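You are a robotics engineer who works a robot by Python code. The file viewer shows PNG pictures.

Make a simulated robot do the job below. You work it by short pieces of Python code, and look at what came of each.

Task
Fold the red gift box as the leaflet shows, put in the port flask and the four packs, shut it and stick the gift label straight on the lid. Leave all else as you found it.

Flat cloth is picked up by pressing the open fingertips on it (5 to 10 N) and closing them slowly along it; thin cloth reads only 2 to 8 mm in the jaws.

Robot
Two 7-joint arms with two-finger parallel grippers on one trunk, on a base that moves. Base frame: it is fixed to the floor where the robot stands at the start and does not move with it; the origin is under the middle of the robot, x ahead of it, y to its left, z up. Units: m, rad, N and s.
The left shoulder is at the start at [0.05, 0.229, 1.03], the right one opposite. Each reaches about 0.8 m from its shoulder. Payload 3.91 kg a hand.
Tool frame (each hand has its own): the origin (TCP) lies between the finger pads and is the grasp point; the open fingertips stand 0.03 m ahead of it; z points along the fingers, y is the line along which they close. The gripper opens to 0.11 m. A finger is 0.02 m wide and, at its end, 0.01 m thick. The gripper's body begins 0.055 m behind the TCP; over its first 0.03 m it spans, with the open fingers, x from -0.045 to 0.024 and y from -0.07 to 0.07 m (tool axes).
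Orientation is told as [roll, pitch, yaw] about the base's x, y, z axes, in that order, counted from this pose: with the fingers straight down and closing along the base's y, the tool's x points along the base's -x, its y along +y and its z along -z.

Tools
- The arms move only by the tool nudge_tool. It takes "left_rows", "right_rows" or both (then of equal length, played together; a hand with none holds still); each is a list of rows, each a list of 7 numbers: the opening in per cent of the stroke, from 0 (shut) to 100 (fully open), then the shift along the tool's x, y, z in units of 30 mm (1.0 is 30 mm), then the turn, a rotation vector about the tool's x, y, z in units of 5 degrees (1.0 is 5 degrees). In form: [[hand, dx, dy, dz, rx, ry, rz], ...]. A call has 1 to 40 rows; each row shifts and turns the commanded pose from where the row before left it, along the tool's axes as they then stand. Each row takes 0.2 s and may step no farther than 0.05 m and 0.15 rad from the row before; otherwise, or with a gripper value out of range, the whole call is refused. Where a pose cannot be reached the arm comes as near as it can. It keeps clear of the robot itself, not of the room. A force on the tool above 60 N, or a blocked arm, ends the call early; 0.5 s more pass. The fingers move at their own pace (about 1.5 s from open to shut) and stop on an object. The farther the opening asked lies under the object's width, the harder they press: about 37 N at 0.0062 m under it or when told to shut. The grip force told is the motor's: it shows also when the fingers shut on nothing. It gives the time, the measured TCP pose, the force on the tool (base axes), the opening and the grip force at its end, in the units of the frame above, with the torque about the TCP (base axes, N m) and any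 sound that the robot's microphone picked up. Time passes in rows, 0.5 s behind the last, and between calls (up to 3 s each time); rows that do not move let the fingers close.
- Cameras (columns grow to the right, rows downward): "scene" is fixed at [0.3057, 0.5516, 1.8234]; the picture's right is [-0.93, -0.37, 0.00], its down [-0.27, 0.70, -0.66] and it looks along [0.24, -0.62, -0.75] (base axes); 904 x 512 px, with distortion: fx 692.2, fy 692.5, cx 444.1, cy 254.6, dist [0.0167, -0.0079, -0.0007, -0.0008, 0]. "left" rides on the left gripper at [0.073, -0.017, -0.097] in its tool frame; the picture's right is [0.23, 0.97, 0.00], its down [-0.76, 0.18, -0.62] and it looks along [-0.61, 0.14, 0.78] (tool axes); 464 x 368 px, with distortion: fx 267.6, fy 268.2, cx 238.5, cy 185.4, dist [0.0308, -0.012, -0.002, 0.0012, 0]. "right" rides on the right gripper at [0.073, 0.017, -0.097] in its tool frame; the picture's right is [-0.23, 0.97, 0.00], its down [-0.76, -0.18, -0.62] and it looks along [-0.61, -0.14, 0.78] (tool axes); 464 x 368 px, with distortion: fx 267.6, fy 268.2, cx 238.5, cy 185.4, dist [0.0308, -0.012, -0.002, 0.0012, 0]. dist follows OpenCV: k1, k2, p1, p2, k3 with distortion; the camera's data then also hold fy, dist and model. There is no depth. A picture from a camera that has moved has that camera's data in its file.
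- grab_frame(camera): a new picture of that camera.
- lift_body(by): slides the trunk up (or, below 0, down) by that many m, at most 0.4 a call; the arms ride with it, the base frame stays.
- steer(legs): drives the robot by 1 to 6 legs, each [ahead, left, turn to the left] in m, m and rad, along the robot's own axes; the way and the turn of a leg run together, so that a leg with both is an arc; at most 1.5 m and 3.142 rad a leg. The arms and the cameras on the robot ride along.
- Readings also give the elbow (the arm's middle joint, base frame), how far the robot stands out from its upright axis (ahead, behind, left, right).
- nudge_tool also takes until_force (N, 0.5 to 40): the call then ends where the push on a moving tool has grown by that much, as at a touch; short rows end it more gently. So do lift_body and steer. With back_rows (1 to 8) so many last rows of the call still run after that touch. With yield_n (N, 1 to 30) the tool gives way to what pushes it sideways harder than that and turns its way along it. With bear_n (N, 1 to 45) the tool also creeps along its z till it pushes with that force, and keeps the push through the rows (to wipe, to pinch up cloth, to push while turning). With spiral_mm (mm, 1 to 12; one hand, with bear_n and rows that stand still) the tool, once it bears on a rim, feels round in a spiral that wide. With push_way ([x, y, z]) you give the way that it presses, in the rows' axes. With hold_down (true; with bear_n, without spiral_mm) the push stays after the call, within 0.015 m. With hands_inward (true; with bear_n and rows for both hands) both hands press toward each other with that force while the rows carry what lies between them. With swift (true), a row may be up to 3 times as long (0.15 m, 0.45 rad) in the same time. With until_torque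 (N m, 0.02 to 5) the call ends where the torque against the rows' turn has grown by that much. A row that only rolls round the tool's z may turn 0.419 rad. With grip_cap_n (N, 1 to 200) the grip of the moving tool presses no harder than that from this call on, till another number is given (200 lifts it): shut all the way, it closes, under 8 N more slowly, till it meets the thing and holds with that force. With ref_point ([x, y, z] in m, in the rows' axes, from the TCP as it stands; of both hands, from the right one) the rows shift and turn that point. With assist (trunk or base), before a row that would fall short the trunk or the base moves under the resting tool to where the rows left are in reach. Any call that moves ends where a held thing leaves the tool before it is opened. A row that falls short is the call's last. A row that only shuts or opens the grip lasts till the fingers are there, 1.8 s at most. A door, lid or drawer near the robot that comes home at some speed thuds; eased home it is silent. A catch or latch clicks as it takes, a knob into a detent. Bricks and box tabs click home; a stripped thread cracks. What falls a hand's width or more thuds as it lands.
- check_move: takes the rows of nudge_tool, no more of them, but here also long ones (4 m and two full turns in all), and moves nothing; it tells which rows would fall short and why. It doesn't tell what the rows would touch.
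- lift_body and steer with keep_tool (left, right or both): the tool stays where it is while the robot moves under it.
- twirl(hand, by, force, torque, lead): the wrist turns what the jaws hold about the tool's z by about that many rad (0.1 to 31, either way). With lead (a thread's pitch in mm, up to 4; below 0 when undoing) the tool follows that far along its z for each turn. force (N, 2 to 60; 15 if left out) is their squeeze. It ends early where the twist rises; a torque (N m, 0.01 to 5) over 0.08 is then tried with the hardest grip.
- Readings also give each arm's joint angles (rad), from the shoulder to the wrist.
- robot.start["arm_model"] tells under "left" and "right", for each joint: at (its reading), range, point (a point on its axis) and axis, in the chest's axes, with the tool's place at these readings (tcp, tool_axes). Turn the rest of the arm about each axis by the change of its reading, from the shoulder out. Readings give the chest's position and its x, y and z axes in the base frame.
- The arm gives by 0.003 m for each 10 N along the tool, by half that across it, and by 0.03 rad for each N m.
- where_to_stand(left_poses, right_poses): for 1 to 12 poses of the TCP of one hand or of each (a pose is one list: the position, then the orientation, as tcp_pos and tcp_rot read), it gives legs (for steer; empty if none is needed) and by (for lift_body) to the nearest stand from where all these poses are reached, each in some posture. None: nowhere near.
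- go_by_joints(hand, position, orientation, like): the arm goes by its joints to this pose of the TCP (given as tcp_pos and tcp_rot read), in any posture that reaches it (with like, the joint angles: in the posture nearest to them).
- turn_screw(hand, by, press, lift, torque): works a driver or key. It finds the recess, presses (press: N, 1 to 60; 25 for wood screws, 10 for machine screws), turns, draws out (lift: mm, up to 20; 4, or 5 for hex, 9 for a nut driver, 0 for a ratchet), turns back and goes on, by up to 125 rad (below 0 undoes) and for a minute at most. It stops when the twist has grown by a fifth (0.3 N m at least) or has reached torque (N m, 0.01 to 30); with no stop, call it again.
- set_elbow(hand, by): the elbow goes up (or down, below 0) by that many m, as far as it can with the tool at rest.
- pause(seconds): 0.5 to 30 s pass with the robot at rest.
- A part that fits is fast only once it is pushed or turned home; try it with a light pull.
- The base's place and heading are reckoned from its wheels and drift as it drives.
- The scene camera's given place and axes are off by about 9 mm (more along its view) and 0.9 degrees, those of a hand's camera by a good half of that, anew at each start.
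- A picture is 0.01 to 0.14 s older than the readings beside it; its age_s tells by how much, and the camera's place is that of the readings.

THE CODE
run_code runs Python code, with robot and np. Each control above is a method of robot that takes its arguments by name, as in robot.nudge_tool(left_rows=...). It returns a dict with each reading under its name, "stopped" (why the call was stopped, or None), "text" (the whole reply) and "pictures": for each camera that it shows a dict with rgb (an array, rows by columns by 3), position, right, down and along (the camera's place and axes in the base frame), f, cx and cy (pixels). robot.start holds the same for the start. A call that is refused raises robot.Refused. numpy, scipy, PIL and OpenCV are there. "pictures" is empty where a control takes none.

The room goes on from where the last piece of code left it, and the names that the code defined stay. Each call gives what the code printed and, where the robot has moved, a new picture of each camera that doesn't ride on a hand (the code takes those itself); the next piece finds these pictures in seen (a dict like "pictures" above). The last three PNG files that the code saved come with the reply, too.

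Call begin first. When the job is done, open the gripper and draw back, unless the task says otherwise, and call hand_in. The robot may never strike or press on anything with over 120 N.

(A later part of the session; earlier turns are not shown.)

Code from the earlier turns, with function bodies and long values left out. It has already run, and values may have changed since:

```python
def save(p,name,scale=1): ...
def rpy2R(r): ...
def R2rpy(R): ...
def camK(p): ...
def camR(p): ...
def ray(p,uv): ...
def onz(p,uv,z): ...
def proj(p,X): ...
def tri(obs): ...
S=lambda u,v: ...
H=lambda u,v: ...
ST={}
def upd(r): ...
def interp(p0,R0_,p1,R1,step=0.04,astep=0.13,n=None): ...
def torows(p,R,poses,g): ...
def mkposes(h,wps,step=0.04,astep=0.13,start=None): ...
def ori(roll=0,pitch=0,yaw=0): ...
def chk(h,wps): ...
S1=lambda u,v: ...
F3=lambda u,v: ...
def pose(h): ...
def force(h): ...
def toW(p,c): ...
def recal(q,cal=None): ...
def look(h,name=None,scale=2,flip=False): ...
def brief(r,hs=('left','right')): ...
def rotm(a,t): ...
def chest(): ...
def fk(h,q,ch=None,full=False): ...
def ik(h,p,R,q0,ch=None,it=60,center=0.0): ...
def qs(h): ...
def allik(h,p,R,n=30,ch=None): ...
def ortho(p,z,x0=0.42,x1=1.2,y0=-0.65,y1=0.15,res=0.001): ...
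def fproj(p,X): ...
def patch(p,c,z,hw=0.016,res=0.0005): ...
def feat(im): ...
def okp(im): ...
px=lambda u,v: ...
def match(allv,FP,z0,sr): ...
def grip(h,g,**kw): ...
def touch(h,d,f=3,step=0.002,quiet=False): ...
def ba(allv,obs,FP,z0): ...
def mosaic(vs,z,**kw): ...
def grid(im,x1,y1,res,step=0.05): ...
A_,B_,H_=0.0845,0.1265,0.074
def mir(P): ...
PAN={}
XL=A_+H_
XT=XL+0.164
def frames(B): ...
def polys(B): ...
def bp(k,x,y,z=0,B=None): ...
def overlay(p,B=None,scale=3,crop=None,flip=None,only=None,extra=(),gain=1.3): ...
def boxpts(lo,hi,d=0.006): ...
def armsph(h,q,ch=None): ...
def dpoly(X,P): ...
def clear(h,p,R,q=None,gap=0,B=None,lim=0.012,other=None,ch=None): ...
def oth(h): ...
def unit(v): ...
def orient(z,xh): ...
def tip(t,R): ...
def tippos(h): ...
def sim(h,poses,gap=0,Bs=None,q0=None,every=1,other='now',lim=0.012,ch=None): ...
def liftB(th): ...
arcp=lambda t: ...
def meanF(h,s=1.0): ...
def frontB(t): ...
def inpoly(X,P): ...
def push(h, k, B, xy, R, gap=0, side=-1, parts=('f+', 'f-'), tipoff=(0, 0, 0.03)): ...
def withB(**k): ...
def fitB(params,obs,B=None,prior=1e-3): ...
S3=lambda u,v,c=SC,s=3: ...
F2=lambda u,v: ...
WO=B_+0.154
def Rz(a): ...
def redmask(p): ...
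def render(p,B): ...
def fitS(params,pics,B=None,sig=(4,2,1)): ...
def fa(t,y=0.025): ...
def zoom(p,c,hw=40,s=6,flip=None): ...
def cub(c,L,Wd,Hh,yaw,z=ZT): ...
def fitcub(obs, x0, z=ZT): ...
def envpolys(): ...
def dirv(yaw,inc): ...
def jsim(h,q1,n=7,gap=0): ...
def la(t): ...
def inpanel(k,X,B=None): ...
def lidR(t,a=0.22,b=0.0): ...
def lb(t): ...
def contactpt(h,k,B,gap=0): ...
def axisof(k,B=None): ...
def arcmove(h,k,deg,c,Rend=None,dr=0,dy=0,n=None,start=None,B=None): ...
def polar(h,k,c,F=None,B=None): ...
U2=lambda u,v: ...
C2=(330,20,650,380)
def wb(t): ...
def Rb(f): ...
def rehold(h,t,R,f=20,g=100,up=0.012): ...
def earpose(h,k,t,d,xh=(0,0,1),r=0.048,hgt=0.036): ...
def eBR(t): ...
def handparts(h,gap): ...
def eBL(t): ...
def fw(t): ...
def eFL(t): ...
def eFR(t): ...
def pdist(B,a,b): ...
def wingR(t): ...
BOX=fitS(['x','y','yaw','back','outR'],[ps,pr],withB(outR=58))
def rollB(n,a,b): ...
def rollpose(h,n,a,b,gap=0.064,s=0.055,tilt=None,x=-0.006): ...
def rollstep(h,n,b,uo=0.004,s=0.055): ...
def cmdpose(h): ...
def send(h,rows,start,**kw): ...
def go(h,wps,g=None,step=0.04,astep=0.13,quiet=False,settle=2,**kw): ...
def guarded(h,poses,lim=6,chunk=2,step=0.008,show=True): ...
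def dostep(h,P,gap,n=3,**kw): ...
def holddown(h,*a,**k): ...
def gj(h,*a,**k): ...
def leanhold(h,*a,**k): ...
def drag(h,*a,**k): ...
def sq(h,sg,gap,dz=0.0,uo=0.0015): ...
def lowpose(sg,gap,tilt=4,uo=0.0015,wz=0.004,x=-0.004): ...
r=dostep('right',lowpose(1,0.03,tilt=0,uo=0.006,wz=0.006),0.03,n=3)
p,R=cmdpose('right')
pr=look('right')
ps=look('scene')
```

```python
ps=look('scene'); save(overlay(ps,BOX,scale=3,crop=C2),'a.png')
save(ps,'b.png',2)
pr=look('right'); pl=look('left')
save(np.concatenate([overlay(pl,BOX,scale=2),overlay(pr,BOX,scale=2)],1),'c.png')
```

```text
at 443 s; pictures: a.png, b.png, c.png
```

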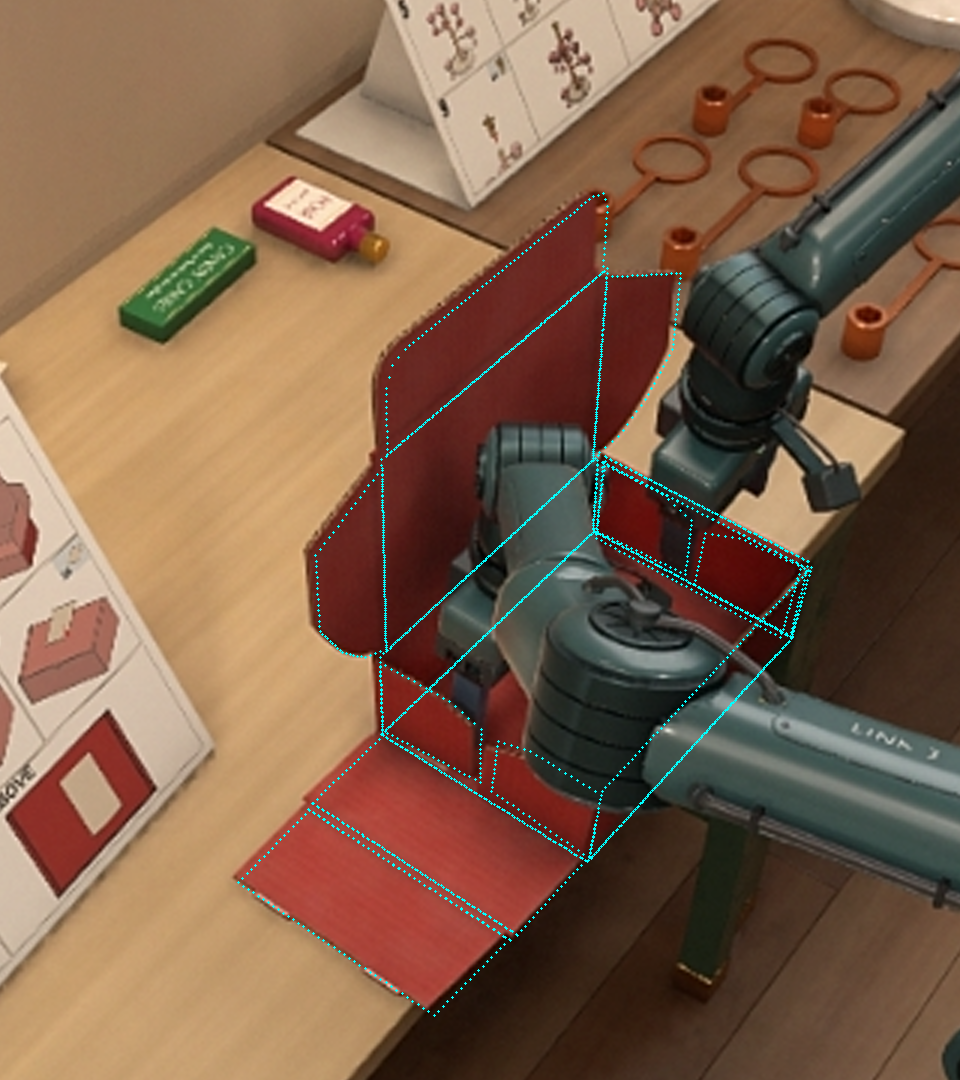

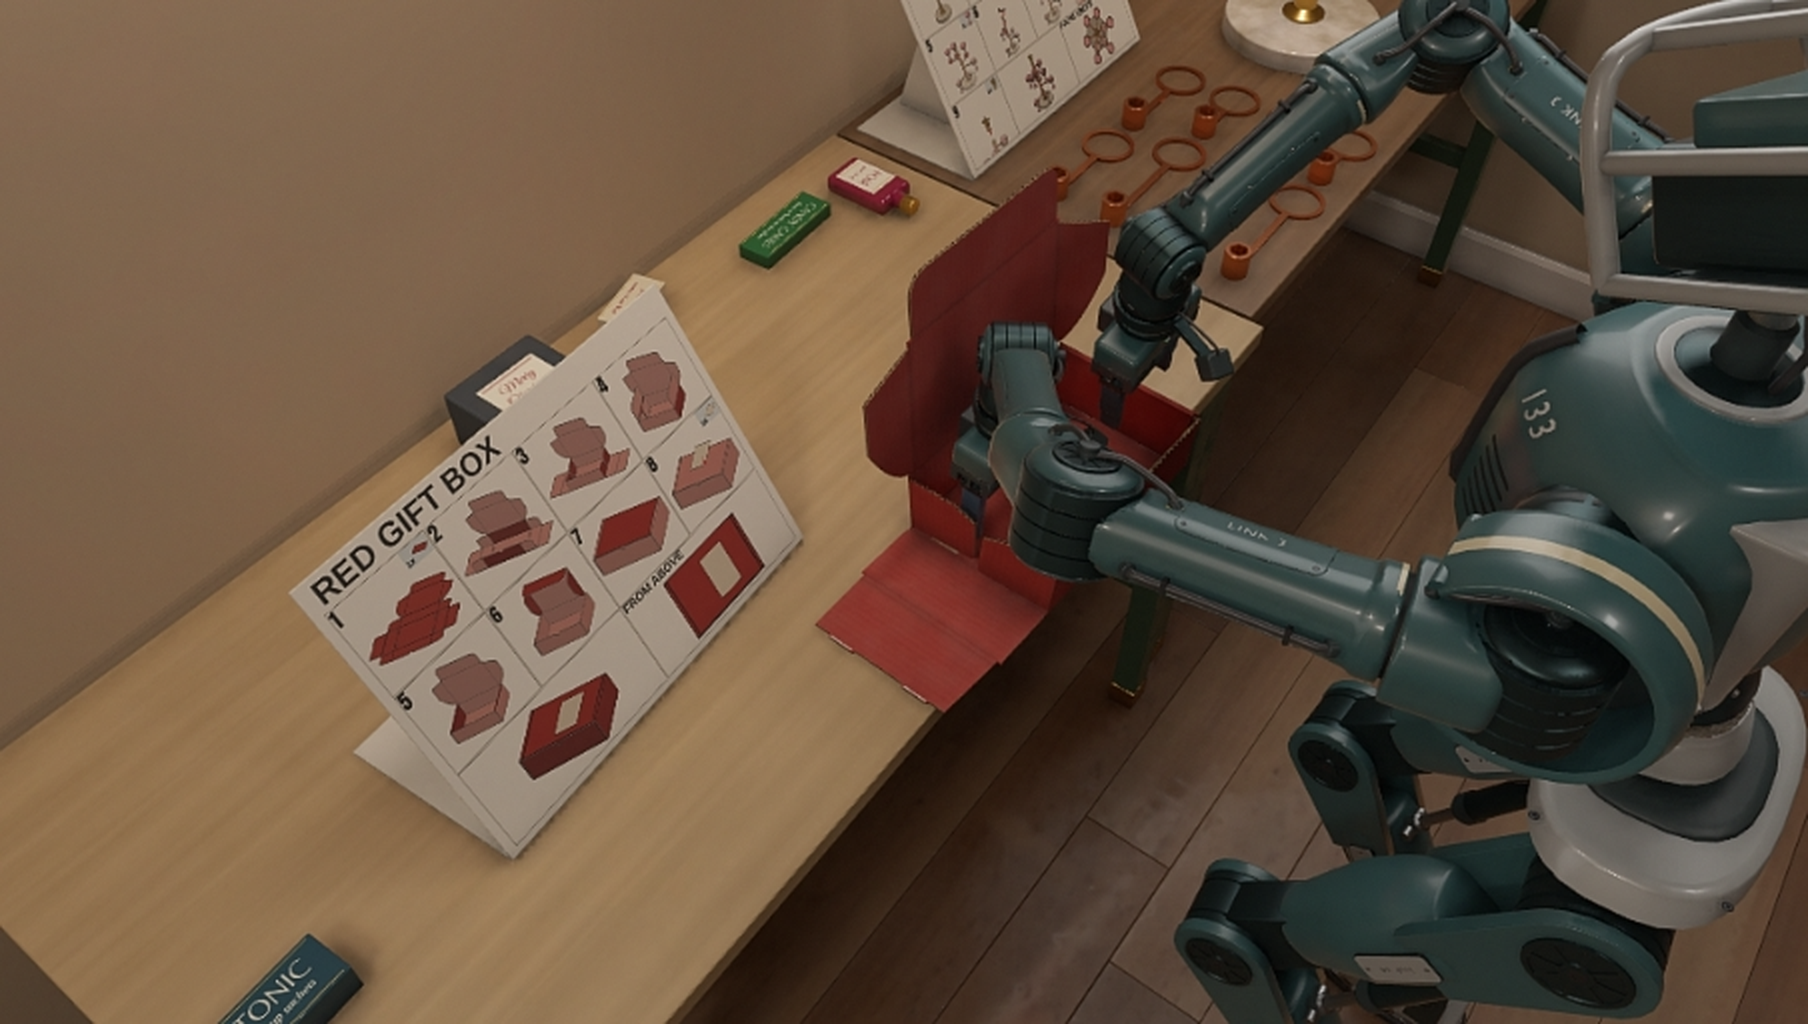

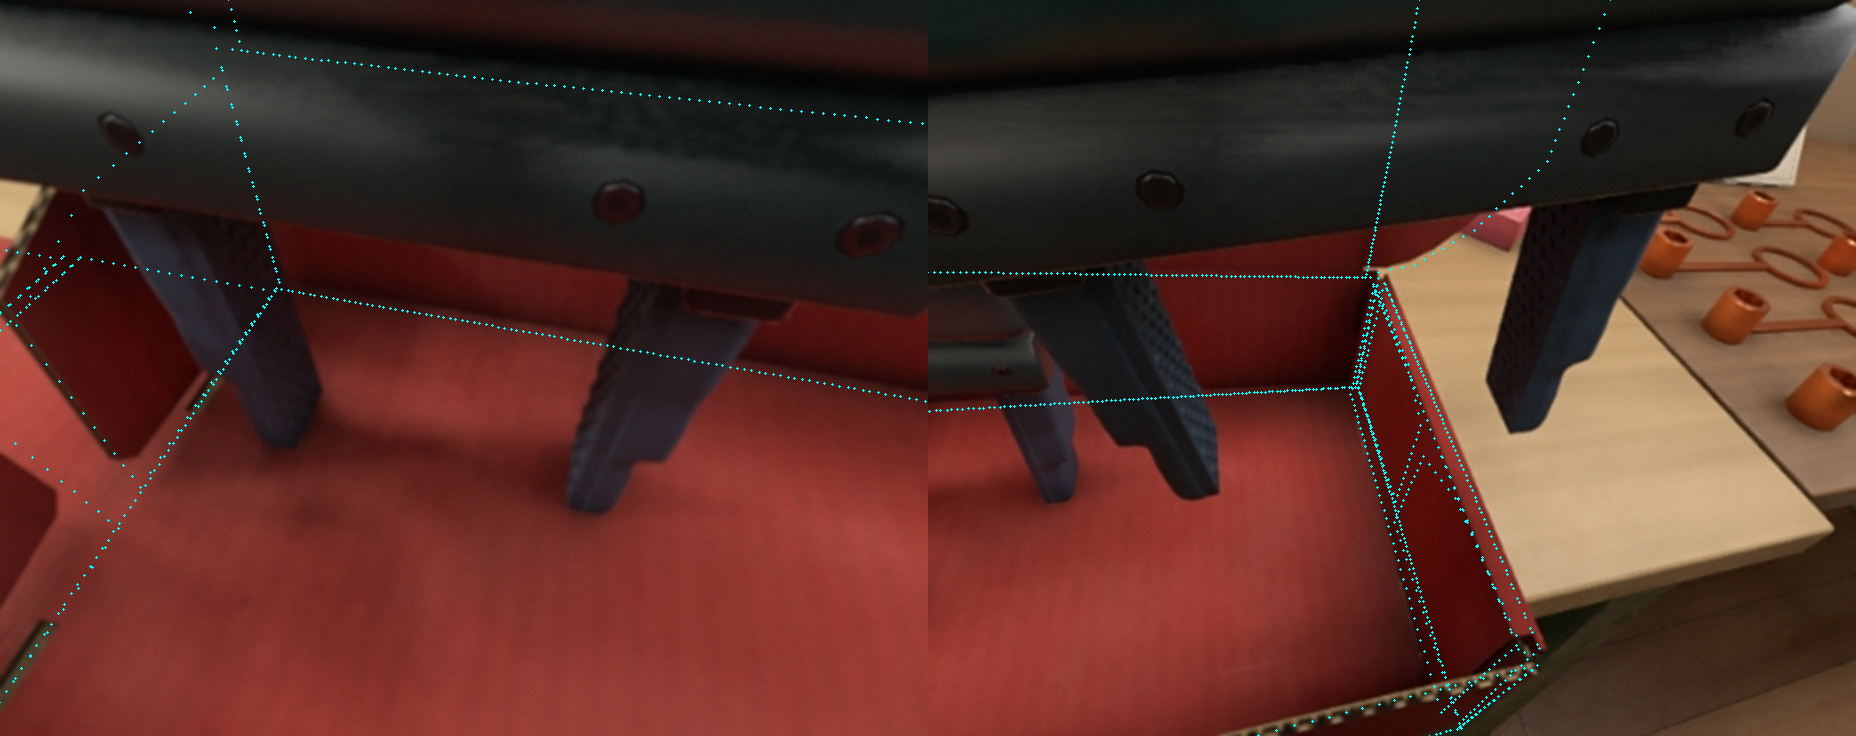

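```python
p,R=pose('left')
go('left',[(p+[-0.004,0,0.015],None),(p+[-0.03,0,0.06],ori(0,0,-2.6)),(p+[-0.04,0,0.14],None)],step=0.02)
def wingL(t,ov=0.02):
    f=np.clip(t/90,0,1); R=orient(Rz(BOX['yaw'])@dirv(-22-18*f,22),(0,0,-1))
    return push('left','outL',withB(outL=t),(-0.083+ov,B_+0.062),R)
preL=(np.array([0.47,0.036,0.93]),orient(dirv(-25,50),(0,0,-1)))
for o in allik('left',*preL): print(np.round(o[0],2),np.round(o[1],2),np.round(o[2],2))
print(qs('left'),qs('right'))
ps=look('scene'); save(overlay(ps,BOX,scale=3,crop=C2),'a.png')
pl=look('left'); save(overlay(pl,BOX,scale=3),'c.png')
```

```text
t=446 stop=None
 l p=[ 0.5569 -0.1932  0.9274] z=[ 0. -0. -1.] y=[ 0.05  1.   -0.  ] F=[-0.5  0.8  0.1] T=[ 0.01 -0.02 -0.01] gap=0.0688 gf=0.1 q=[ 1.8  0.3 -1.8  1.5 -1.3  1.4 -2.1]
0.19 [-0.36  2.26 -0.11  2.33 -2.51  0.22 -1.75] [0.19 0.22 1.29]
0.19 [ 1.52  1.53 -1.67  2.33  1.16 -0.82  0.49] [0.14 0.29 1.11]
0.19 [ 0.27  1.48 -0.38  2.33  1.15 -0.91  0.45] [0.13 0.29 1.08]
0.19 [ 2.16  1.52 -2.32  2.33 -1.98  0.8  -2.63] [0.14 0.29 1.12]
0.19 [-0.48  1.69  0.28  2.33  1.15 -0.72  0.56] [0.14 0.28 1.14]
0.19 [-0.81  1.63  0.64  2.33 -1.99  0.78 -2.62] [0.14 0.29 1.12]
0.19 [ 0.12  0.62  0.2   2.33  0.91 -1.69 -0.02] [0.16 0.16 0.87]
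0.19 [-0.37  2.31 -0.13  2.33  0.42 -0.2   1.61] [0.2  0.21 1.3 ]
0.15 [ 2.26  1.52 -2.42  2.33  1.16 -0.79  0.51] [0.14 0.29 1.12]
0.13 [ 0.04  1.12  0.02  2.33 -2.05  1.24 -2.87] [0.13 0.26 0.98]
0.09 [-0.4   2.48 -0.19  2.33  2.72  0.19 -0.6 ] [0.22 0.17 1.33]
0.07 [-0.41  2.49 -0.19  2.33 -0.47 -0.2   2.6 ] [0.22 0.17 1.33]
0.03 [ 2.27 -0.37  2.44  2.33  2.04  1.2   0.73] [ 0.34 -0.12  1.29]
[ 1.777  0.321 -1.85   1.459 -1.349  1.384 -2.107] [ 1.943  0.209 -2.164  1.611  1.805 -1.25   1.311]
at 446 s; pictures: scene, a.png, c.png
```

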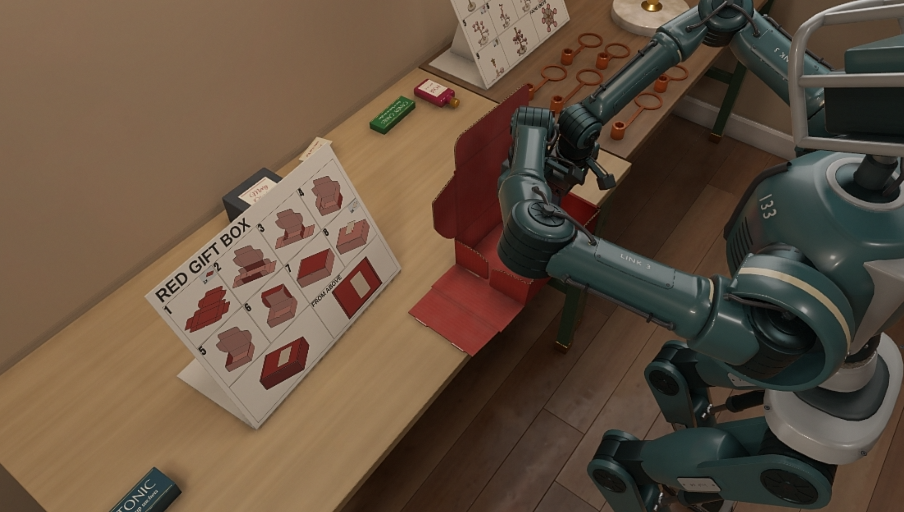

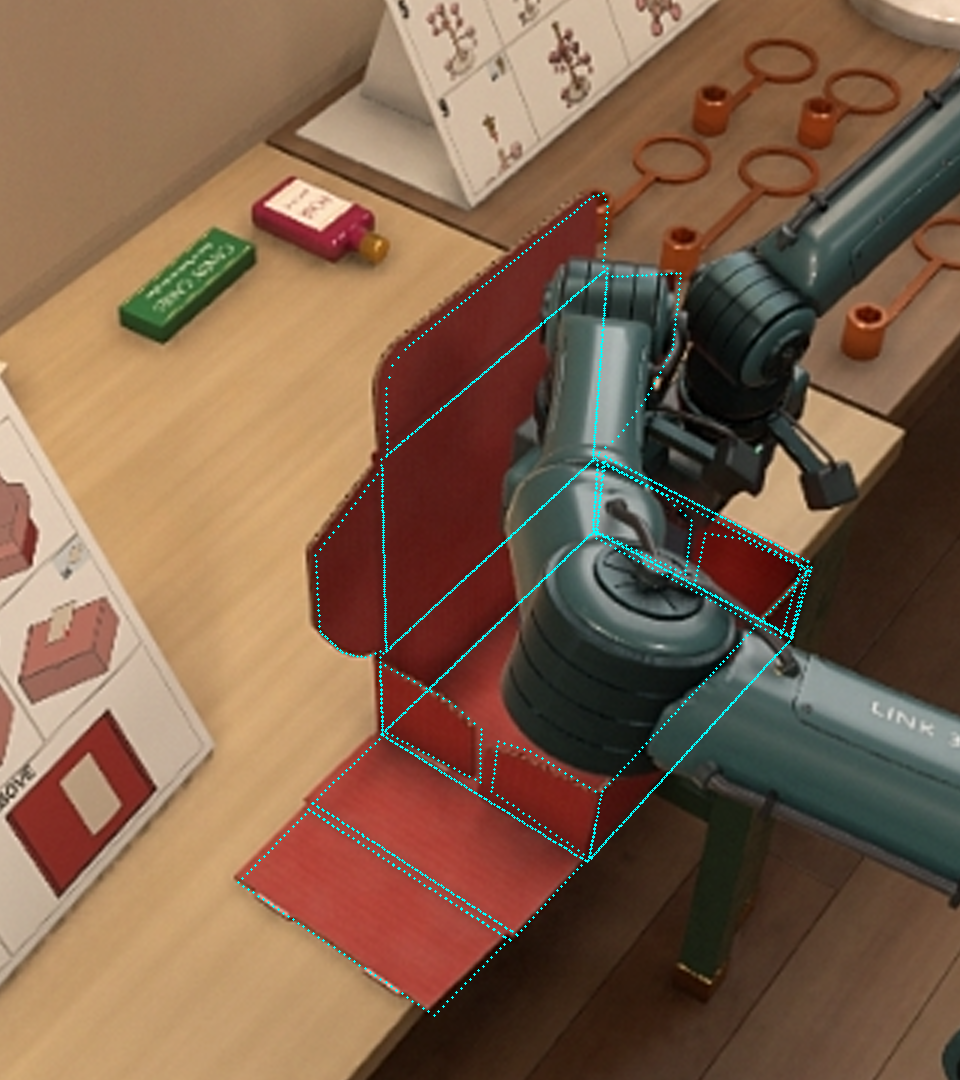

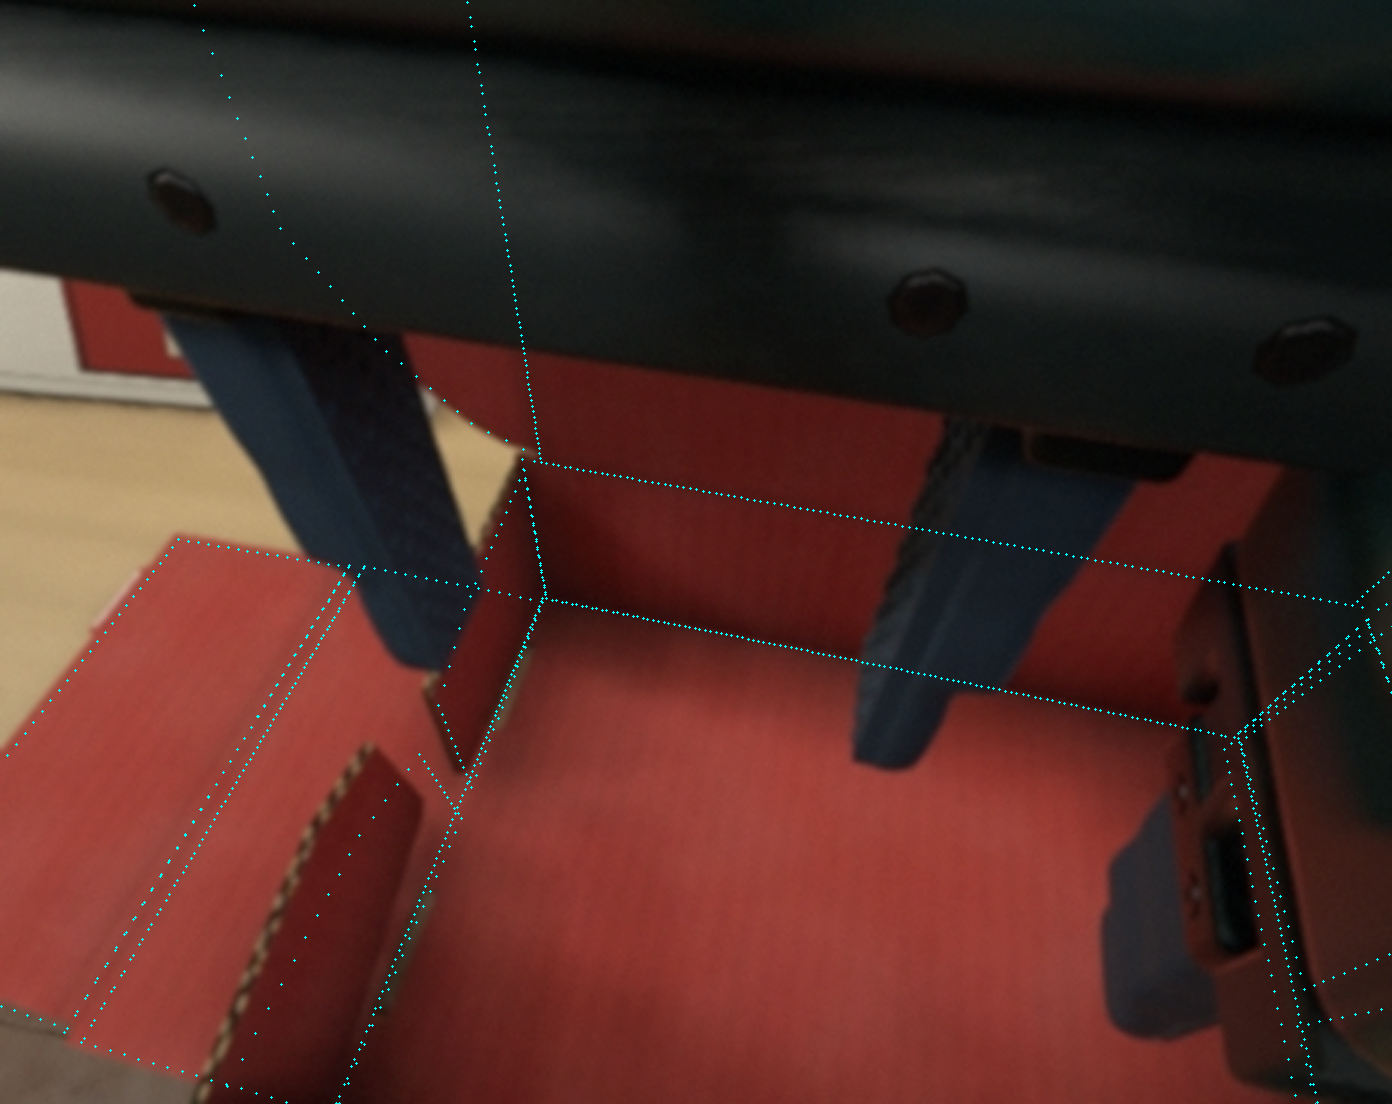

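```python
go('left',[((0.53,-0.10,0.95),None),((0.47,0.04,0.98),None)],g=0)
qB=np.array([1.52,1.53,-1.67,2.33,1.16,-0.82,0.49])
jsim('left',qB,n=9)
PS=[wingL(t,0.016) for t in np.arange(-10,93,6)]
Bs=[withB(outL=max(t,0)) for t in np.arange(-10,93,6)]
q=sim('left',mkposes('left',[(PS[0][0]+[-0.04,0,0.02],PS[0][1]),PS[0]],start=preL),q0=qB,other=None)
q=sim('left',PS,Bs=Bs,q0=q,other=None); print(q)
```

```text
t=448 stop=None
 l p=[0.4674 0.0386 0.9739] z=[ 0. -0. -1.] y=[ 0.05  1.   -0.  ] F=[ 1.1 -0.4  0.5] T=[ 0.01 -0.03 -0.01] gap=0.0003 gf=28.7 q=[ 2.   1.1 -1.9  2.  -1.4  1.5 -2.4]
[0.468 0.04  0.973] {}
[ 0.446 -0.035  0.979] {}
[ 0.44  -0.091  1.016] {}
[ 0.457 -0.115  1.062] {}
[ 0.49  -0.105  1.094] {}
[ 0.525 -0.071  1.093] {}
[ 0.542 -0.027  1.057] {}
[0.525 0.012 0.997] {}
[0.469 0.036 0.936] {}
0 [0.464 0.019 0.896]  j4 0.15 {}
1 [0.458 0.002 0.862]  j4 0.16 {}
2 [ 0.452 -0.015  0.828]  j4 0.21 {}
3 [ 0.446 -0.032  0.794]  j4 0.29 {}
4 [ 0.441 -0.049  0.76 ]  j4 0.42 {}
5 [ 0.461 -0.049  0.75 ]  j4 0.49 {'f+:outL': 11}
6 [ 0.481 -0.049  0.74 ]  j4 0.57 {'f+:outL': 12, 'f+:spL': 12, 'f+:inL': 12}
0 [ 0.481 -0.049  0.74 ]  j4 0.57 {'f+:outL': 12, 'f+:spL': 12, 'f+:inL': 12}
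1 [ 0.481 -0.046  0.747]  j4 0.55 {'f+:outL': 6, 'f+:spL': 5, 'f+:inL': 5, 'f-:outL': 6, 'f-:spL': 10}
2 [ 0.481 -0.043  0.756]  j4 0.52 {'f+:outL': 0, 'f+:spL': 0, 'f+:inL': 0, 'f+:table': 4, 'f-:outL': 1, 'f-:spL': 5, 'f-:inL': 11, 'f-:table': 6}
3 [ 0.481 -0.041  0.764]  j4 0.51 {'f+:outL': 1, 'f+:spL': 1, 'f+:inL': 1, 'f+:table': 2, 'f-:outL': 1, 'f-:spL': 4, 'f-:inL': 9, 'f-:table': 2}
4 [ 0.481 -0.04   0.77 ]  j4 0.49 {'f+:outL': 2, 'f+:spL': 2, 'f+:inL': 3, 'f+:table': 1, 'f-:outL': 1, 'f-:spL': 3, 'f-:inL': 7, 'f-:table': 4}
5 [ 0.482 -0.04   0.777]  j4 0.48 {'f+:outL': 3, 'f+:spL': 3, 'f+:inL': 4, 'f+:table': 2, 'f-:outL': 1, 'f-:spL': 3, 'f-:inL': 6, 'f-:table': 7}
6 [ 0.482 -0.041  0.784]  j4 0.47 {'f+:outL': 5, 'f+:spL': 4, 'f+:inL': 5, 'f+:table': 5, 'f-:outL': 1, 'f-:spL': 3, 'f-:inL': 6, 'f-:table': 9}
7 [ 0.482 -0.042  0.792]  j4 0.45 {'f+:outL': 5, 'f+:spL': 5, 'f+:inL': 6, 'f+:table': 12, 'f-:outL': 1, 'f-:spL': 4, 'f-:inL': 6}
8 [ 0.482 -0.045  0.799]  j4 0.44 {'f+:outL': 6, 'f+:spL': 6, 'f+:inL': 6, 'f-:outL': 1, 'f-:spL': 4, 'f-:inL': 6}
9 [ 0.482 -0.047  0.805]  j4 0.43 {'f+:outL': 7, 'f+:spL': 8, 'f+:inL': 8, 'f-:outL': 1, 'f-:spL': 4, 'f-:inL': 7}
10 [ 0.483 -0.05   0.81 ]  j4 0.42 {'f+:outL': 7, 'f+:spL': 9, 'f+:inL': 10, 'f-:outL': 1, 'f-:spL': 4, 'f-:inL': 8}
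11 [ 0.483 -0.054  0.815]  j4 0.41 {'f+:outL': 8, 'f+:spL': 10, 'f+:inL': 11, 'f-:outL': 1, 'f-:spL': 5, 'f-:inL': 8}
12 [ 0.483 -0.059  0.82 ]  j4 0.40 {'f+:outL': 8, 'f+:spL': 10, 'f-:outL': 1, 'f-:spL': 5, 'f-:inL': 8}
13 [ 0.483 -0.064  0.824]  j4 0.39 {'f+:outL': 9, 'f+:spL': 10, 'f-:outL': 1, 'f-:spL': 5, 'f-:inL': 9}
14 [ 0.483 -0.07   0.828]  j4 0.39 {'f+:outL': 9, 'f+:spL': 10, 'f-:outL': 1, 'f-:spL': 5, 'f-:inL': 9}
15 [ 0.483 -0.076  0.831]  j4 0.38 {'f+:outL': 9, 'f+:spL': 10, 'f-:outL': 1, 'f-:spL': 4, 'f-:inL': 9}
16 [ 0.483 -0.083  0.833]  j4 0.38 {'f+:outL': 9, 'f+:spL': 9, 'f-:eFL': 8, 'f-:outL': 1, 'f-:spL': 4, 'f-:inL': 9}
17 [ 0.483 -0.09   0.835]  j4 0.38 {'f+:eFL': 9, 'f+:outL': 9, 'f+:spL': 9, 'f-:front': 10, 'f-:eFL': 1, 'f-:outL': 1, 'f-:spL': 3, 'f-:inL': 8}
[ 0.6951  1.1799 -1.3851  2.1321 -0.4225 -0.2691  1.4633]
at 448 s; pictures: scene
```

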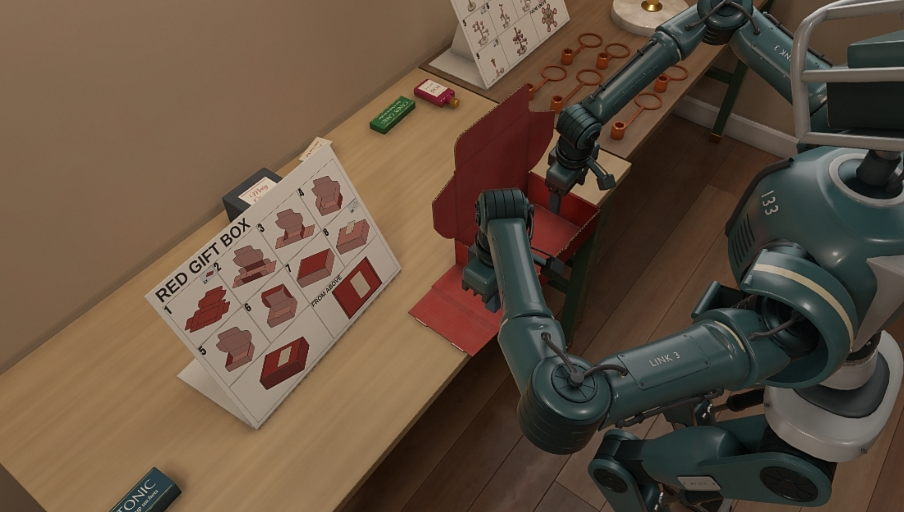

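```python
gj('left',*preL,like=qB)
Rh=ori(0,0,BOX['yaw']); th=bp('base',0.026,-0.050,0.001)
hl=tip(th,Rh)
wps=[((hl[0][0]-0.02,hl[0][1],0.90),Rh),(hl[0]+[0,0,0.04],Rh),(hl[0]+[0,0,0.004],Rh)]
sim('right',mkposes('right',wps,step=0.02),gap=0.068)
pl=look('left'); save(overlay(pl,BOX,scale=3),'c.png')
```

```text
t=452 stop=None
 l p=[0.4693 0.0355 0.929 ] z=[ 0.59 -0.27 -0.76] y=[ 0.42  0.91 -0.  ] F=[ 0.4  0.5 -0.2] T=[0.   0.   0.03] gap=0.0003 gf=29.2 q=[ 1.5  1.5 -1.6  2.3  1.1 -0.8  0.5]
0 [ 0.541 -0.315  0.895]  j3 0.49 {}
1 [ 0.555 -0.306  0.898]  j3 0.58 {}
2 [ 0.568 -0.298  0.9  ]  j3 0.66 {}
3 [ 0.573 -0.298  0.883]  j2 0.67 {}
4 [ 0.578 -0.298  0.866]  j2 0.66 {}
5 [ 0.583 -0.298  0.849]  j2 0.65 {}
6 [ 0.588 -0.298  0.832]  j2 0.64 {'arm:lid': 21, 'arm:tuck': 18}
7 [ 0.588 -0.298  0.814]  j2 0.63 {'arm:lid': 18, 'arm:tuck': 18}
8 [ 0.588 -0.298  0.796]  j2 0.62 {'f+:base': 5, 'f+:table': 6, 'f-:base': 5, 'f-:table': 6, 'arm:lid': 17, 'arm:tuck': 19}
at 452 s; pictures: scene, c.png
```

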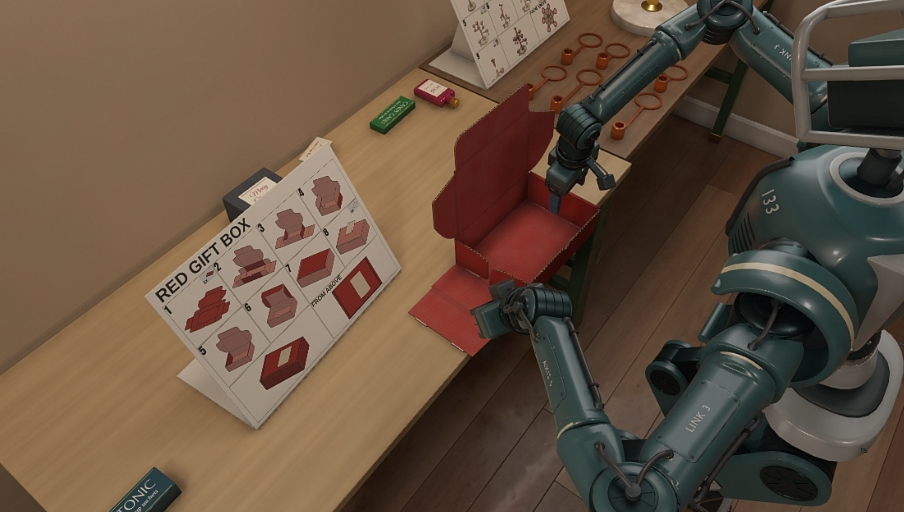

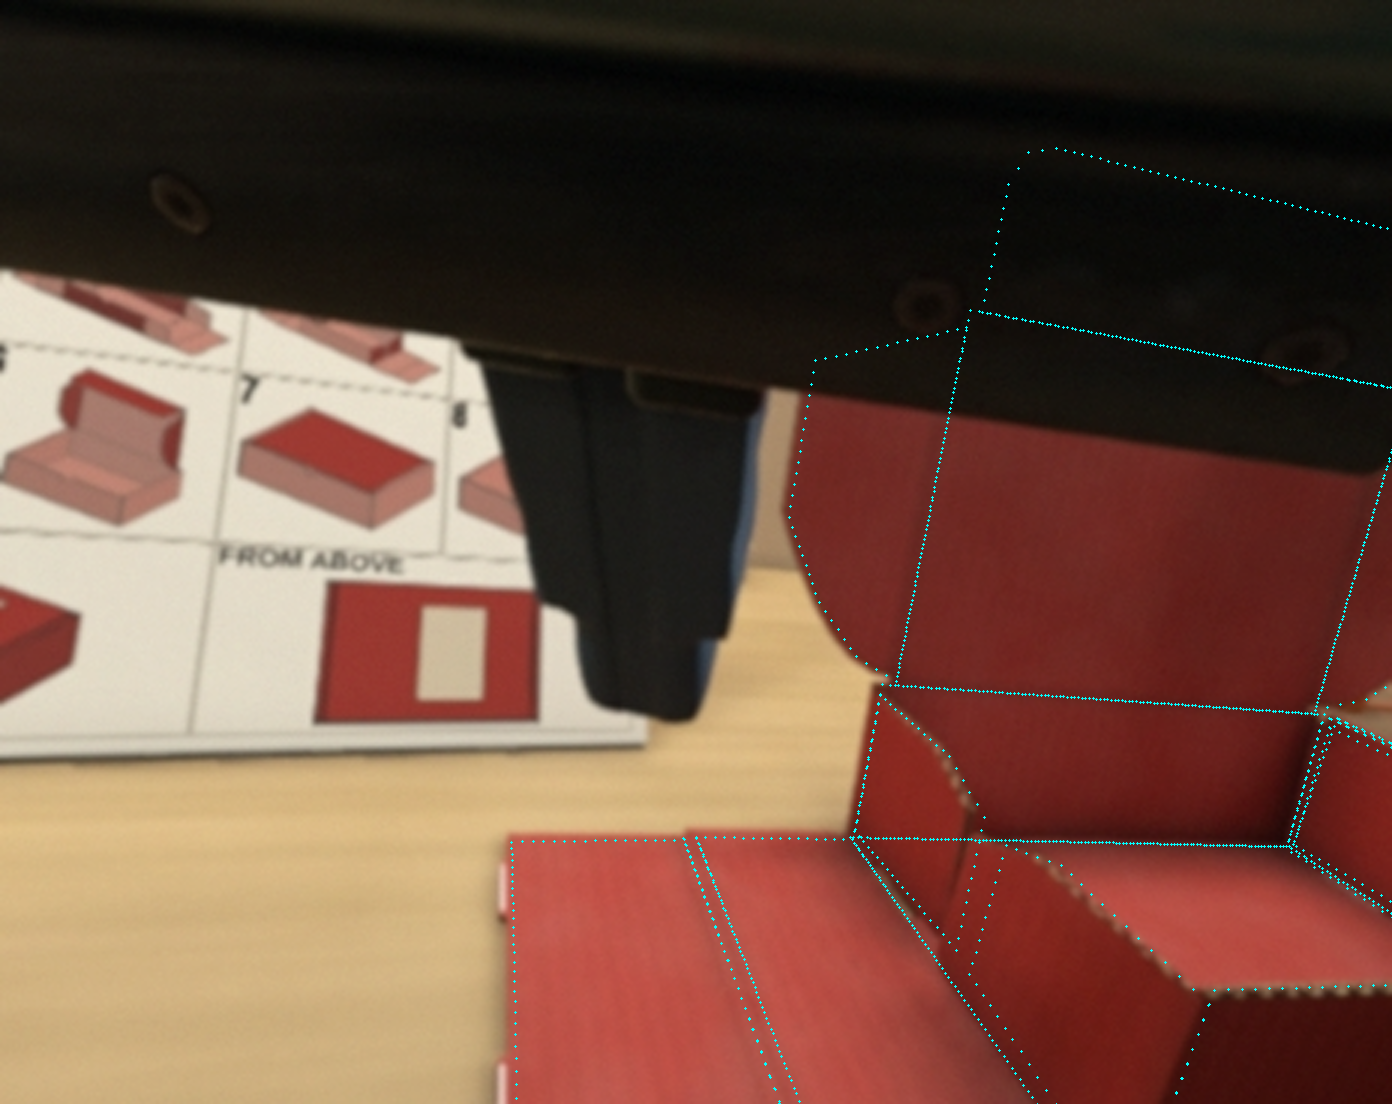

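```python
go('right',wps,g=62,step=0.02,quiet=True)
holddown('right',12)
drag('right',-0.007,0,3,f=13,step=0.002)
holddown('right',22)
pl=look('left'); pr=look('right'); ps=look('scene')
save(overlay(pl,BOX,scale=3),'c.png'); save(overlay(ps,BOX,scale=3,crop=C2),'a.png'); save(overlay(pr,BOX,scale=2),'b.png')
print(BOX['x'],BOX['y'],BOX['yaw'])
```

```text
t=456 stop=None
 r p=[ 0.5894 -0.2973  0.793 ] z=[ 0. -0. -1.] y=[ 0.05  1.   -0.  ] F=[-3.1 -3.  11.9] T=[0.06 0.1  0.04] gap=0.0682 gf=0.0 q=[ 1.6  0.1 -2.1  1.2  1.8 -1.1  1. ]
t=457 stop=None
 r p=[ 0.5864 -0.2971  0.7943] z=[ 0.01  0.   -1.  ] y=[-0.  1.  0.] F=[ 3.7 -0.3 11.1] T=[-0.14 -0.05 -0.07] gap=0.0683 gf=0.0 q=[ 1.6  0.2 -2.1  1.2  1.8 -1.1  1. ]
t=458 stop=None
 r p=[ 0.5864 -0.2971  0.7941] z=[ 0.01  0.   -1.  ] y=[-0.  1.  0.] F=[ 1.8 -1.6 21.9] T=[-0.19  0.04 -0.18] gap=0.0683 gf=0.1 q=[ 1.6  0.2 -2.1  1.2  1.8 -1.1  1. ]
0.5547455733217506 -0.24824952715819915 0.385632413713652
at 458 s; pictures: scene, c.png, a.png, b.png
```

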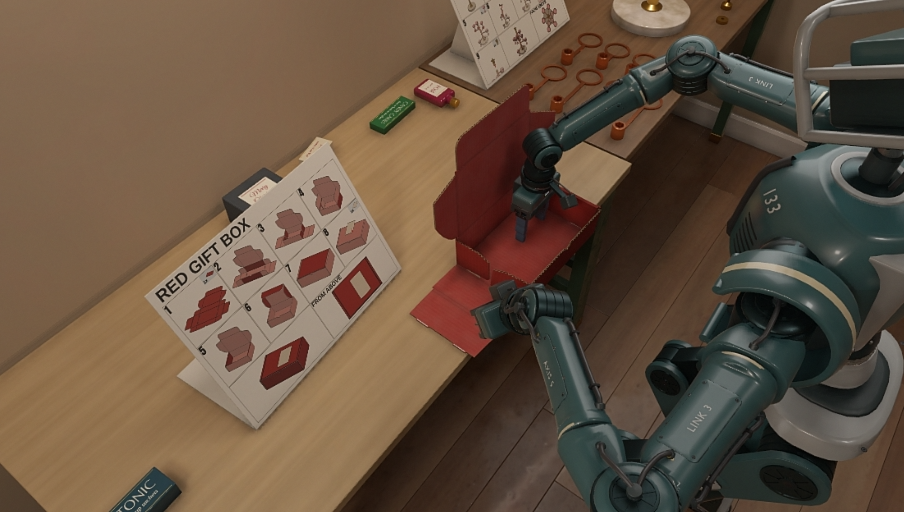

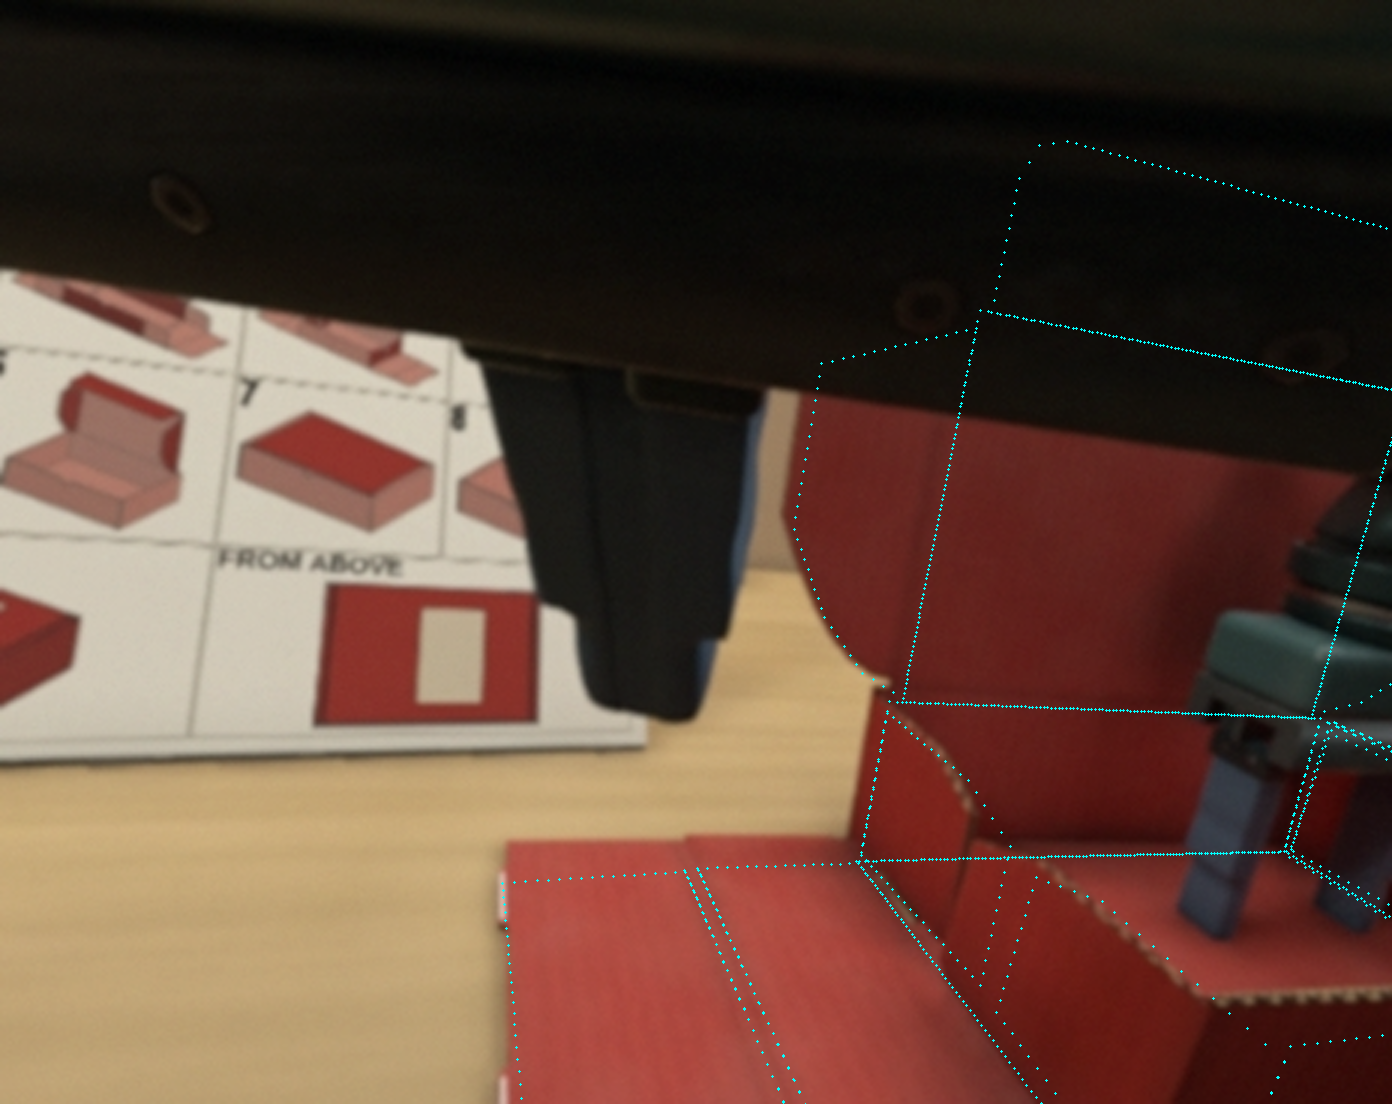

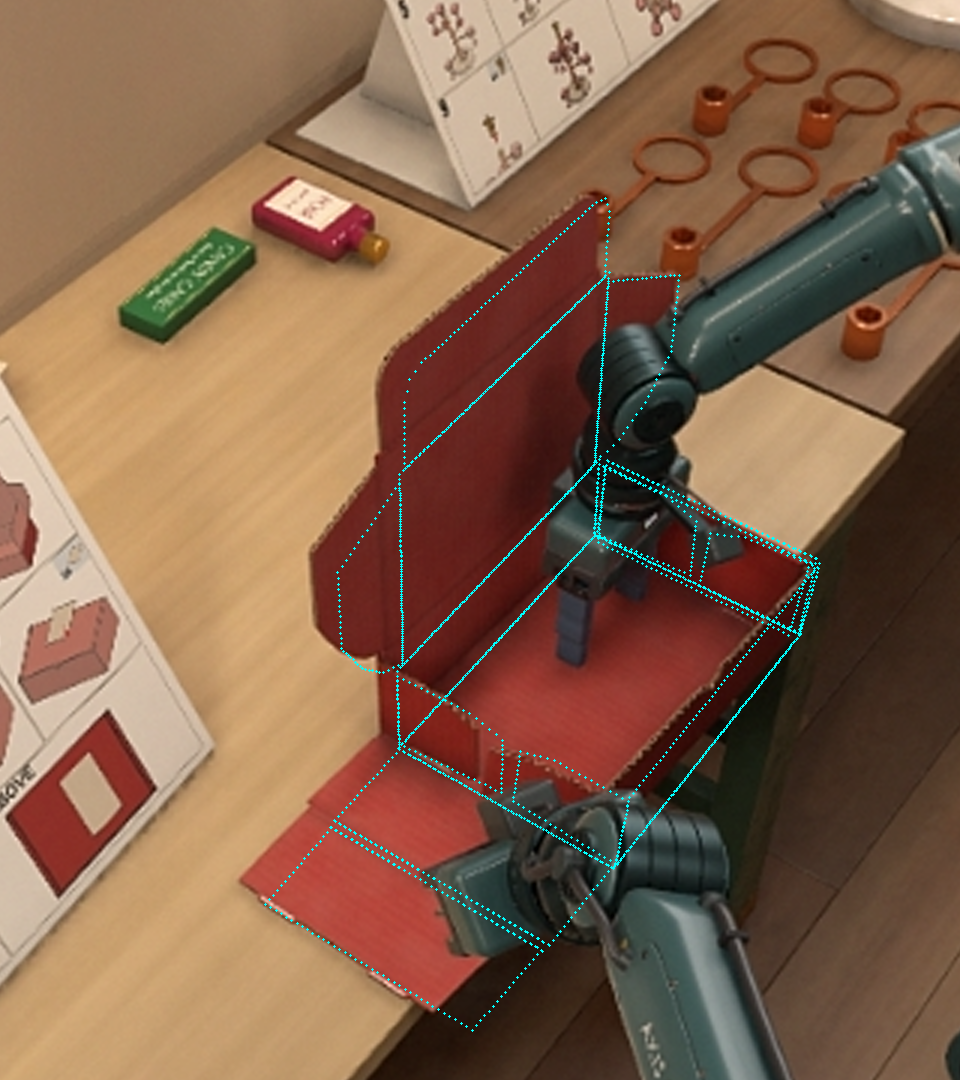

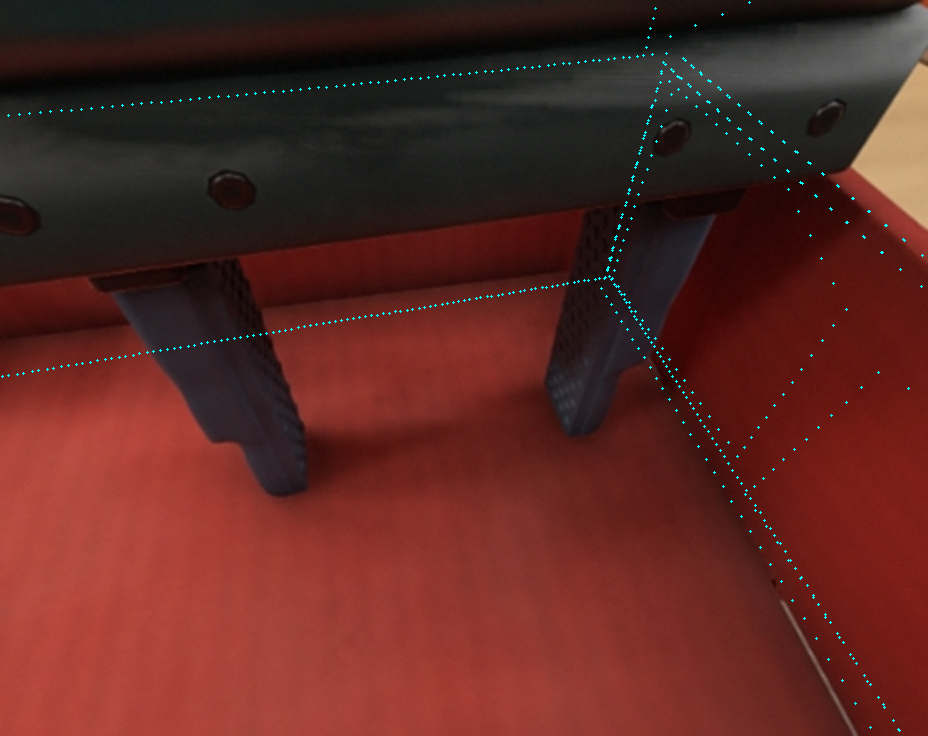

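```python
BOX.update(x=0.5625,y=-0.247,yaw=-2.5)
holddown('right',13)
drag('right',-0.013,0,0,f=13,step=0.002)
holddown('right',22)
pl=look('left'); pr=look('right'); ps=look('scene')
BOX.update(x=0.553)
B1=fitS(['x','y','yaw'],[pl,ps])
save(overlay(pl,B1,scale=3),'c.png'); save(overlay(ps,B1,scale=3,crop=C2),'a.png'); save(overlay(pr,B1,scale=2),'b.png')
```

```text
t=459 stop=None
 r p=[ 0.5863 -0.2971  0.7942] z=[ 0.01  0.   -1.  ] y=[-0.  1.  0.] F=[ 3.6  0.4 12.2] T=[-0.19 -0.04 -0.12] gap=0.0683 gf=0.1 q=[ 1.6  0.2 -2.1  1.2  1.8 -1.1  1. ]
   heard: click, click
t=461 stop=None
 r p=[ 0.5715 -0.297   0.793 ] z=[ 0.01  0.   -1.  ] y=[-0.01  1.    0.  ] F=[ 3.5 -0.4 11.6] T=[-0.08  0.03  0.03] gap=0.0684 gf=0.1 q=[ 1.6  0.2 -2.1  1.3  1.8 -1.1  1. ]
t=462 stop=None
 r p=[ 0.5715 -0.297   0.7928] z=[ 0.01  0.   -1.  ] y=[-0.01  1.    0.  ] F=[ 1.8 -2.8 22.5] T=[-0.14  0.02  0.07] gap=0.0684 gf=0.1 q=[ 1.6  0.2 -2.1  1.3  1.8 -1.1  1. ]
{'x': 0.5558, 'y': -0.2473, 'yaw': -2.7} info [2.9 3.7 3.2]
at 462 s; pictures: scene, c.png, a.png, b.png
```

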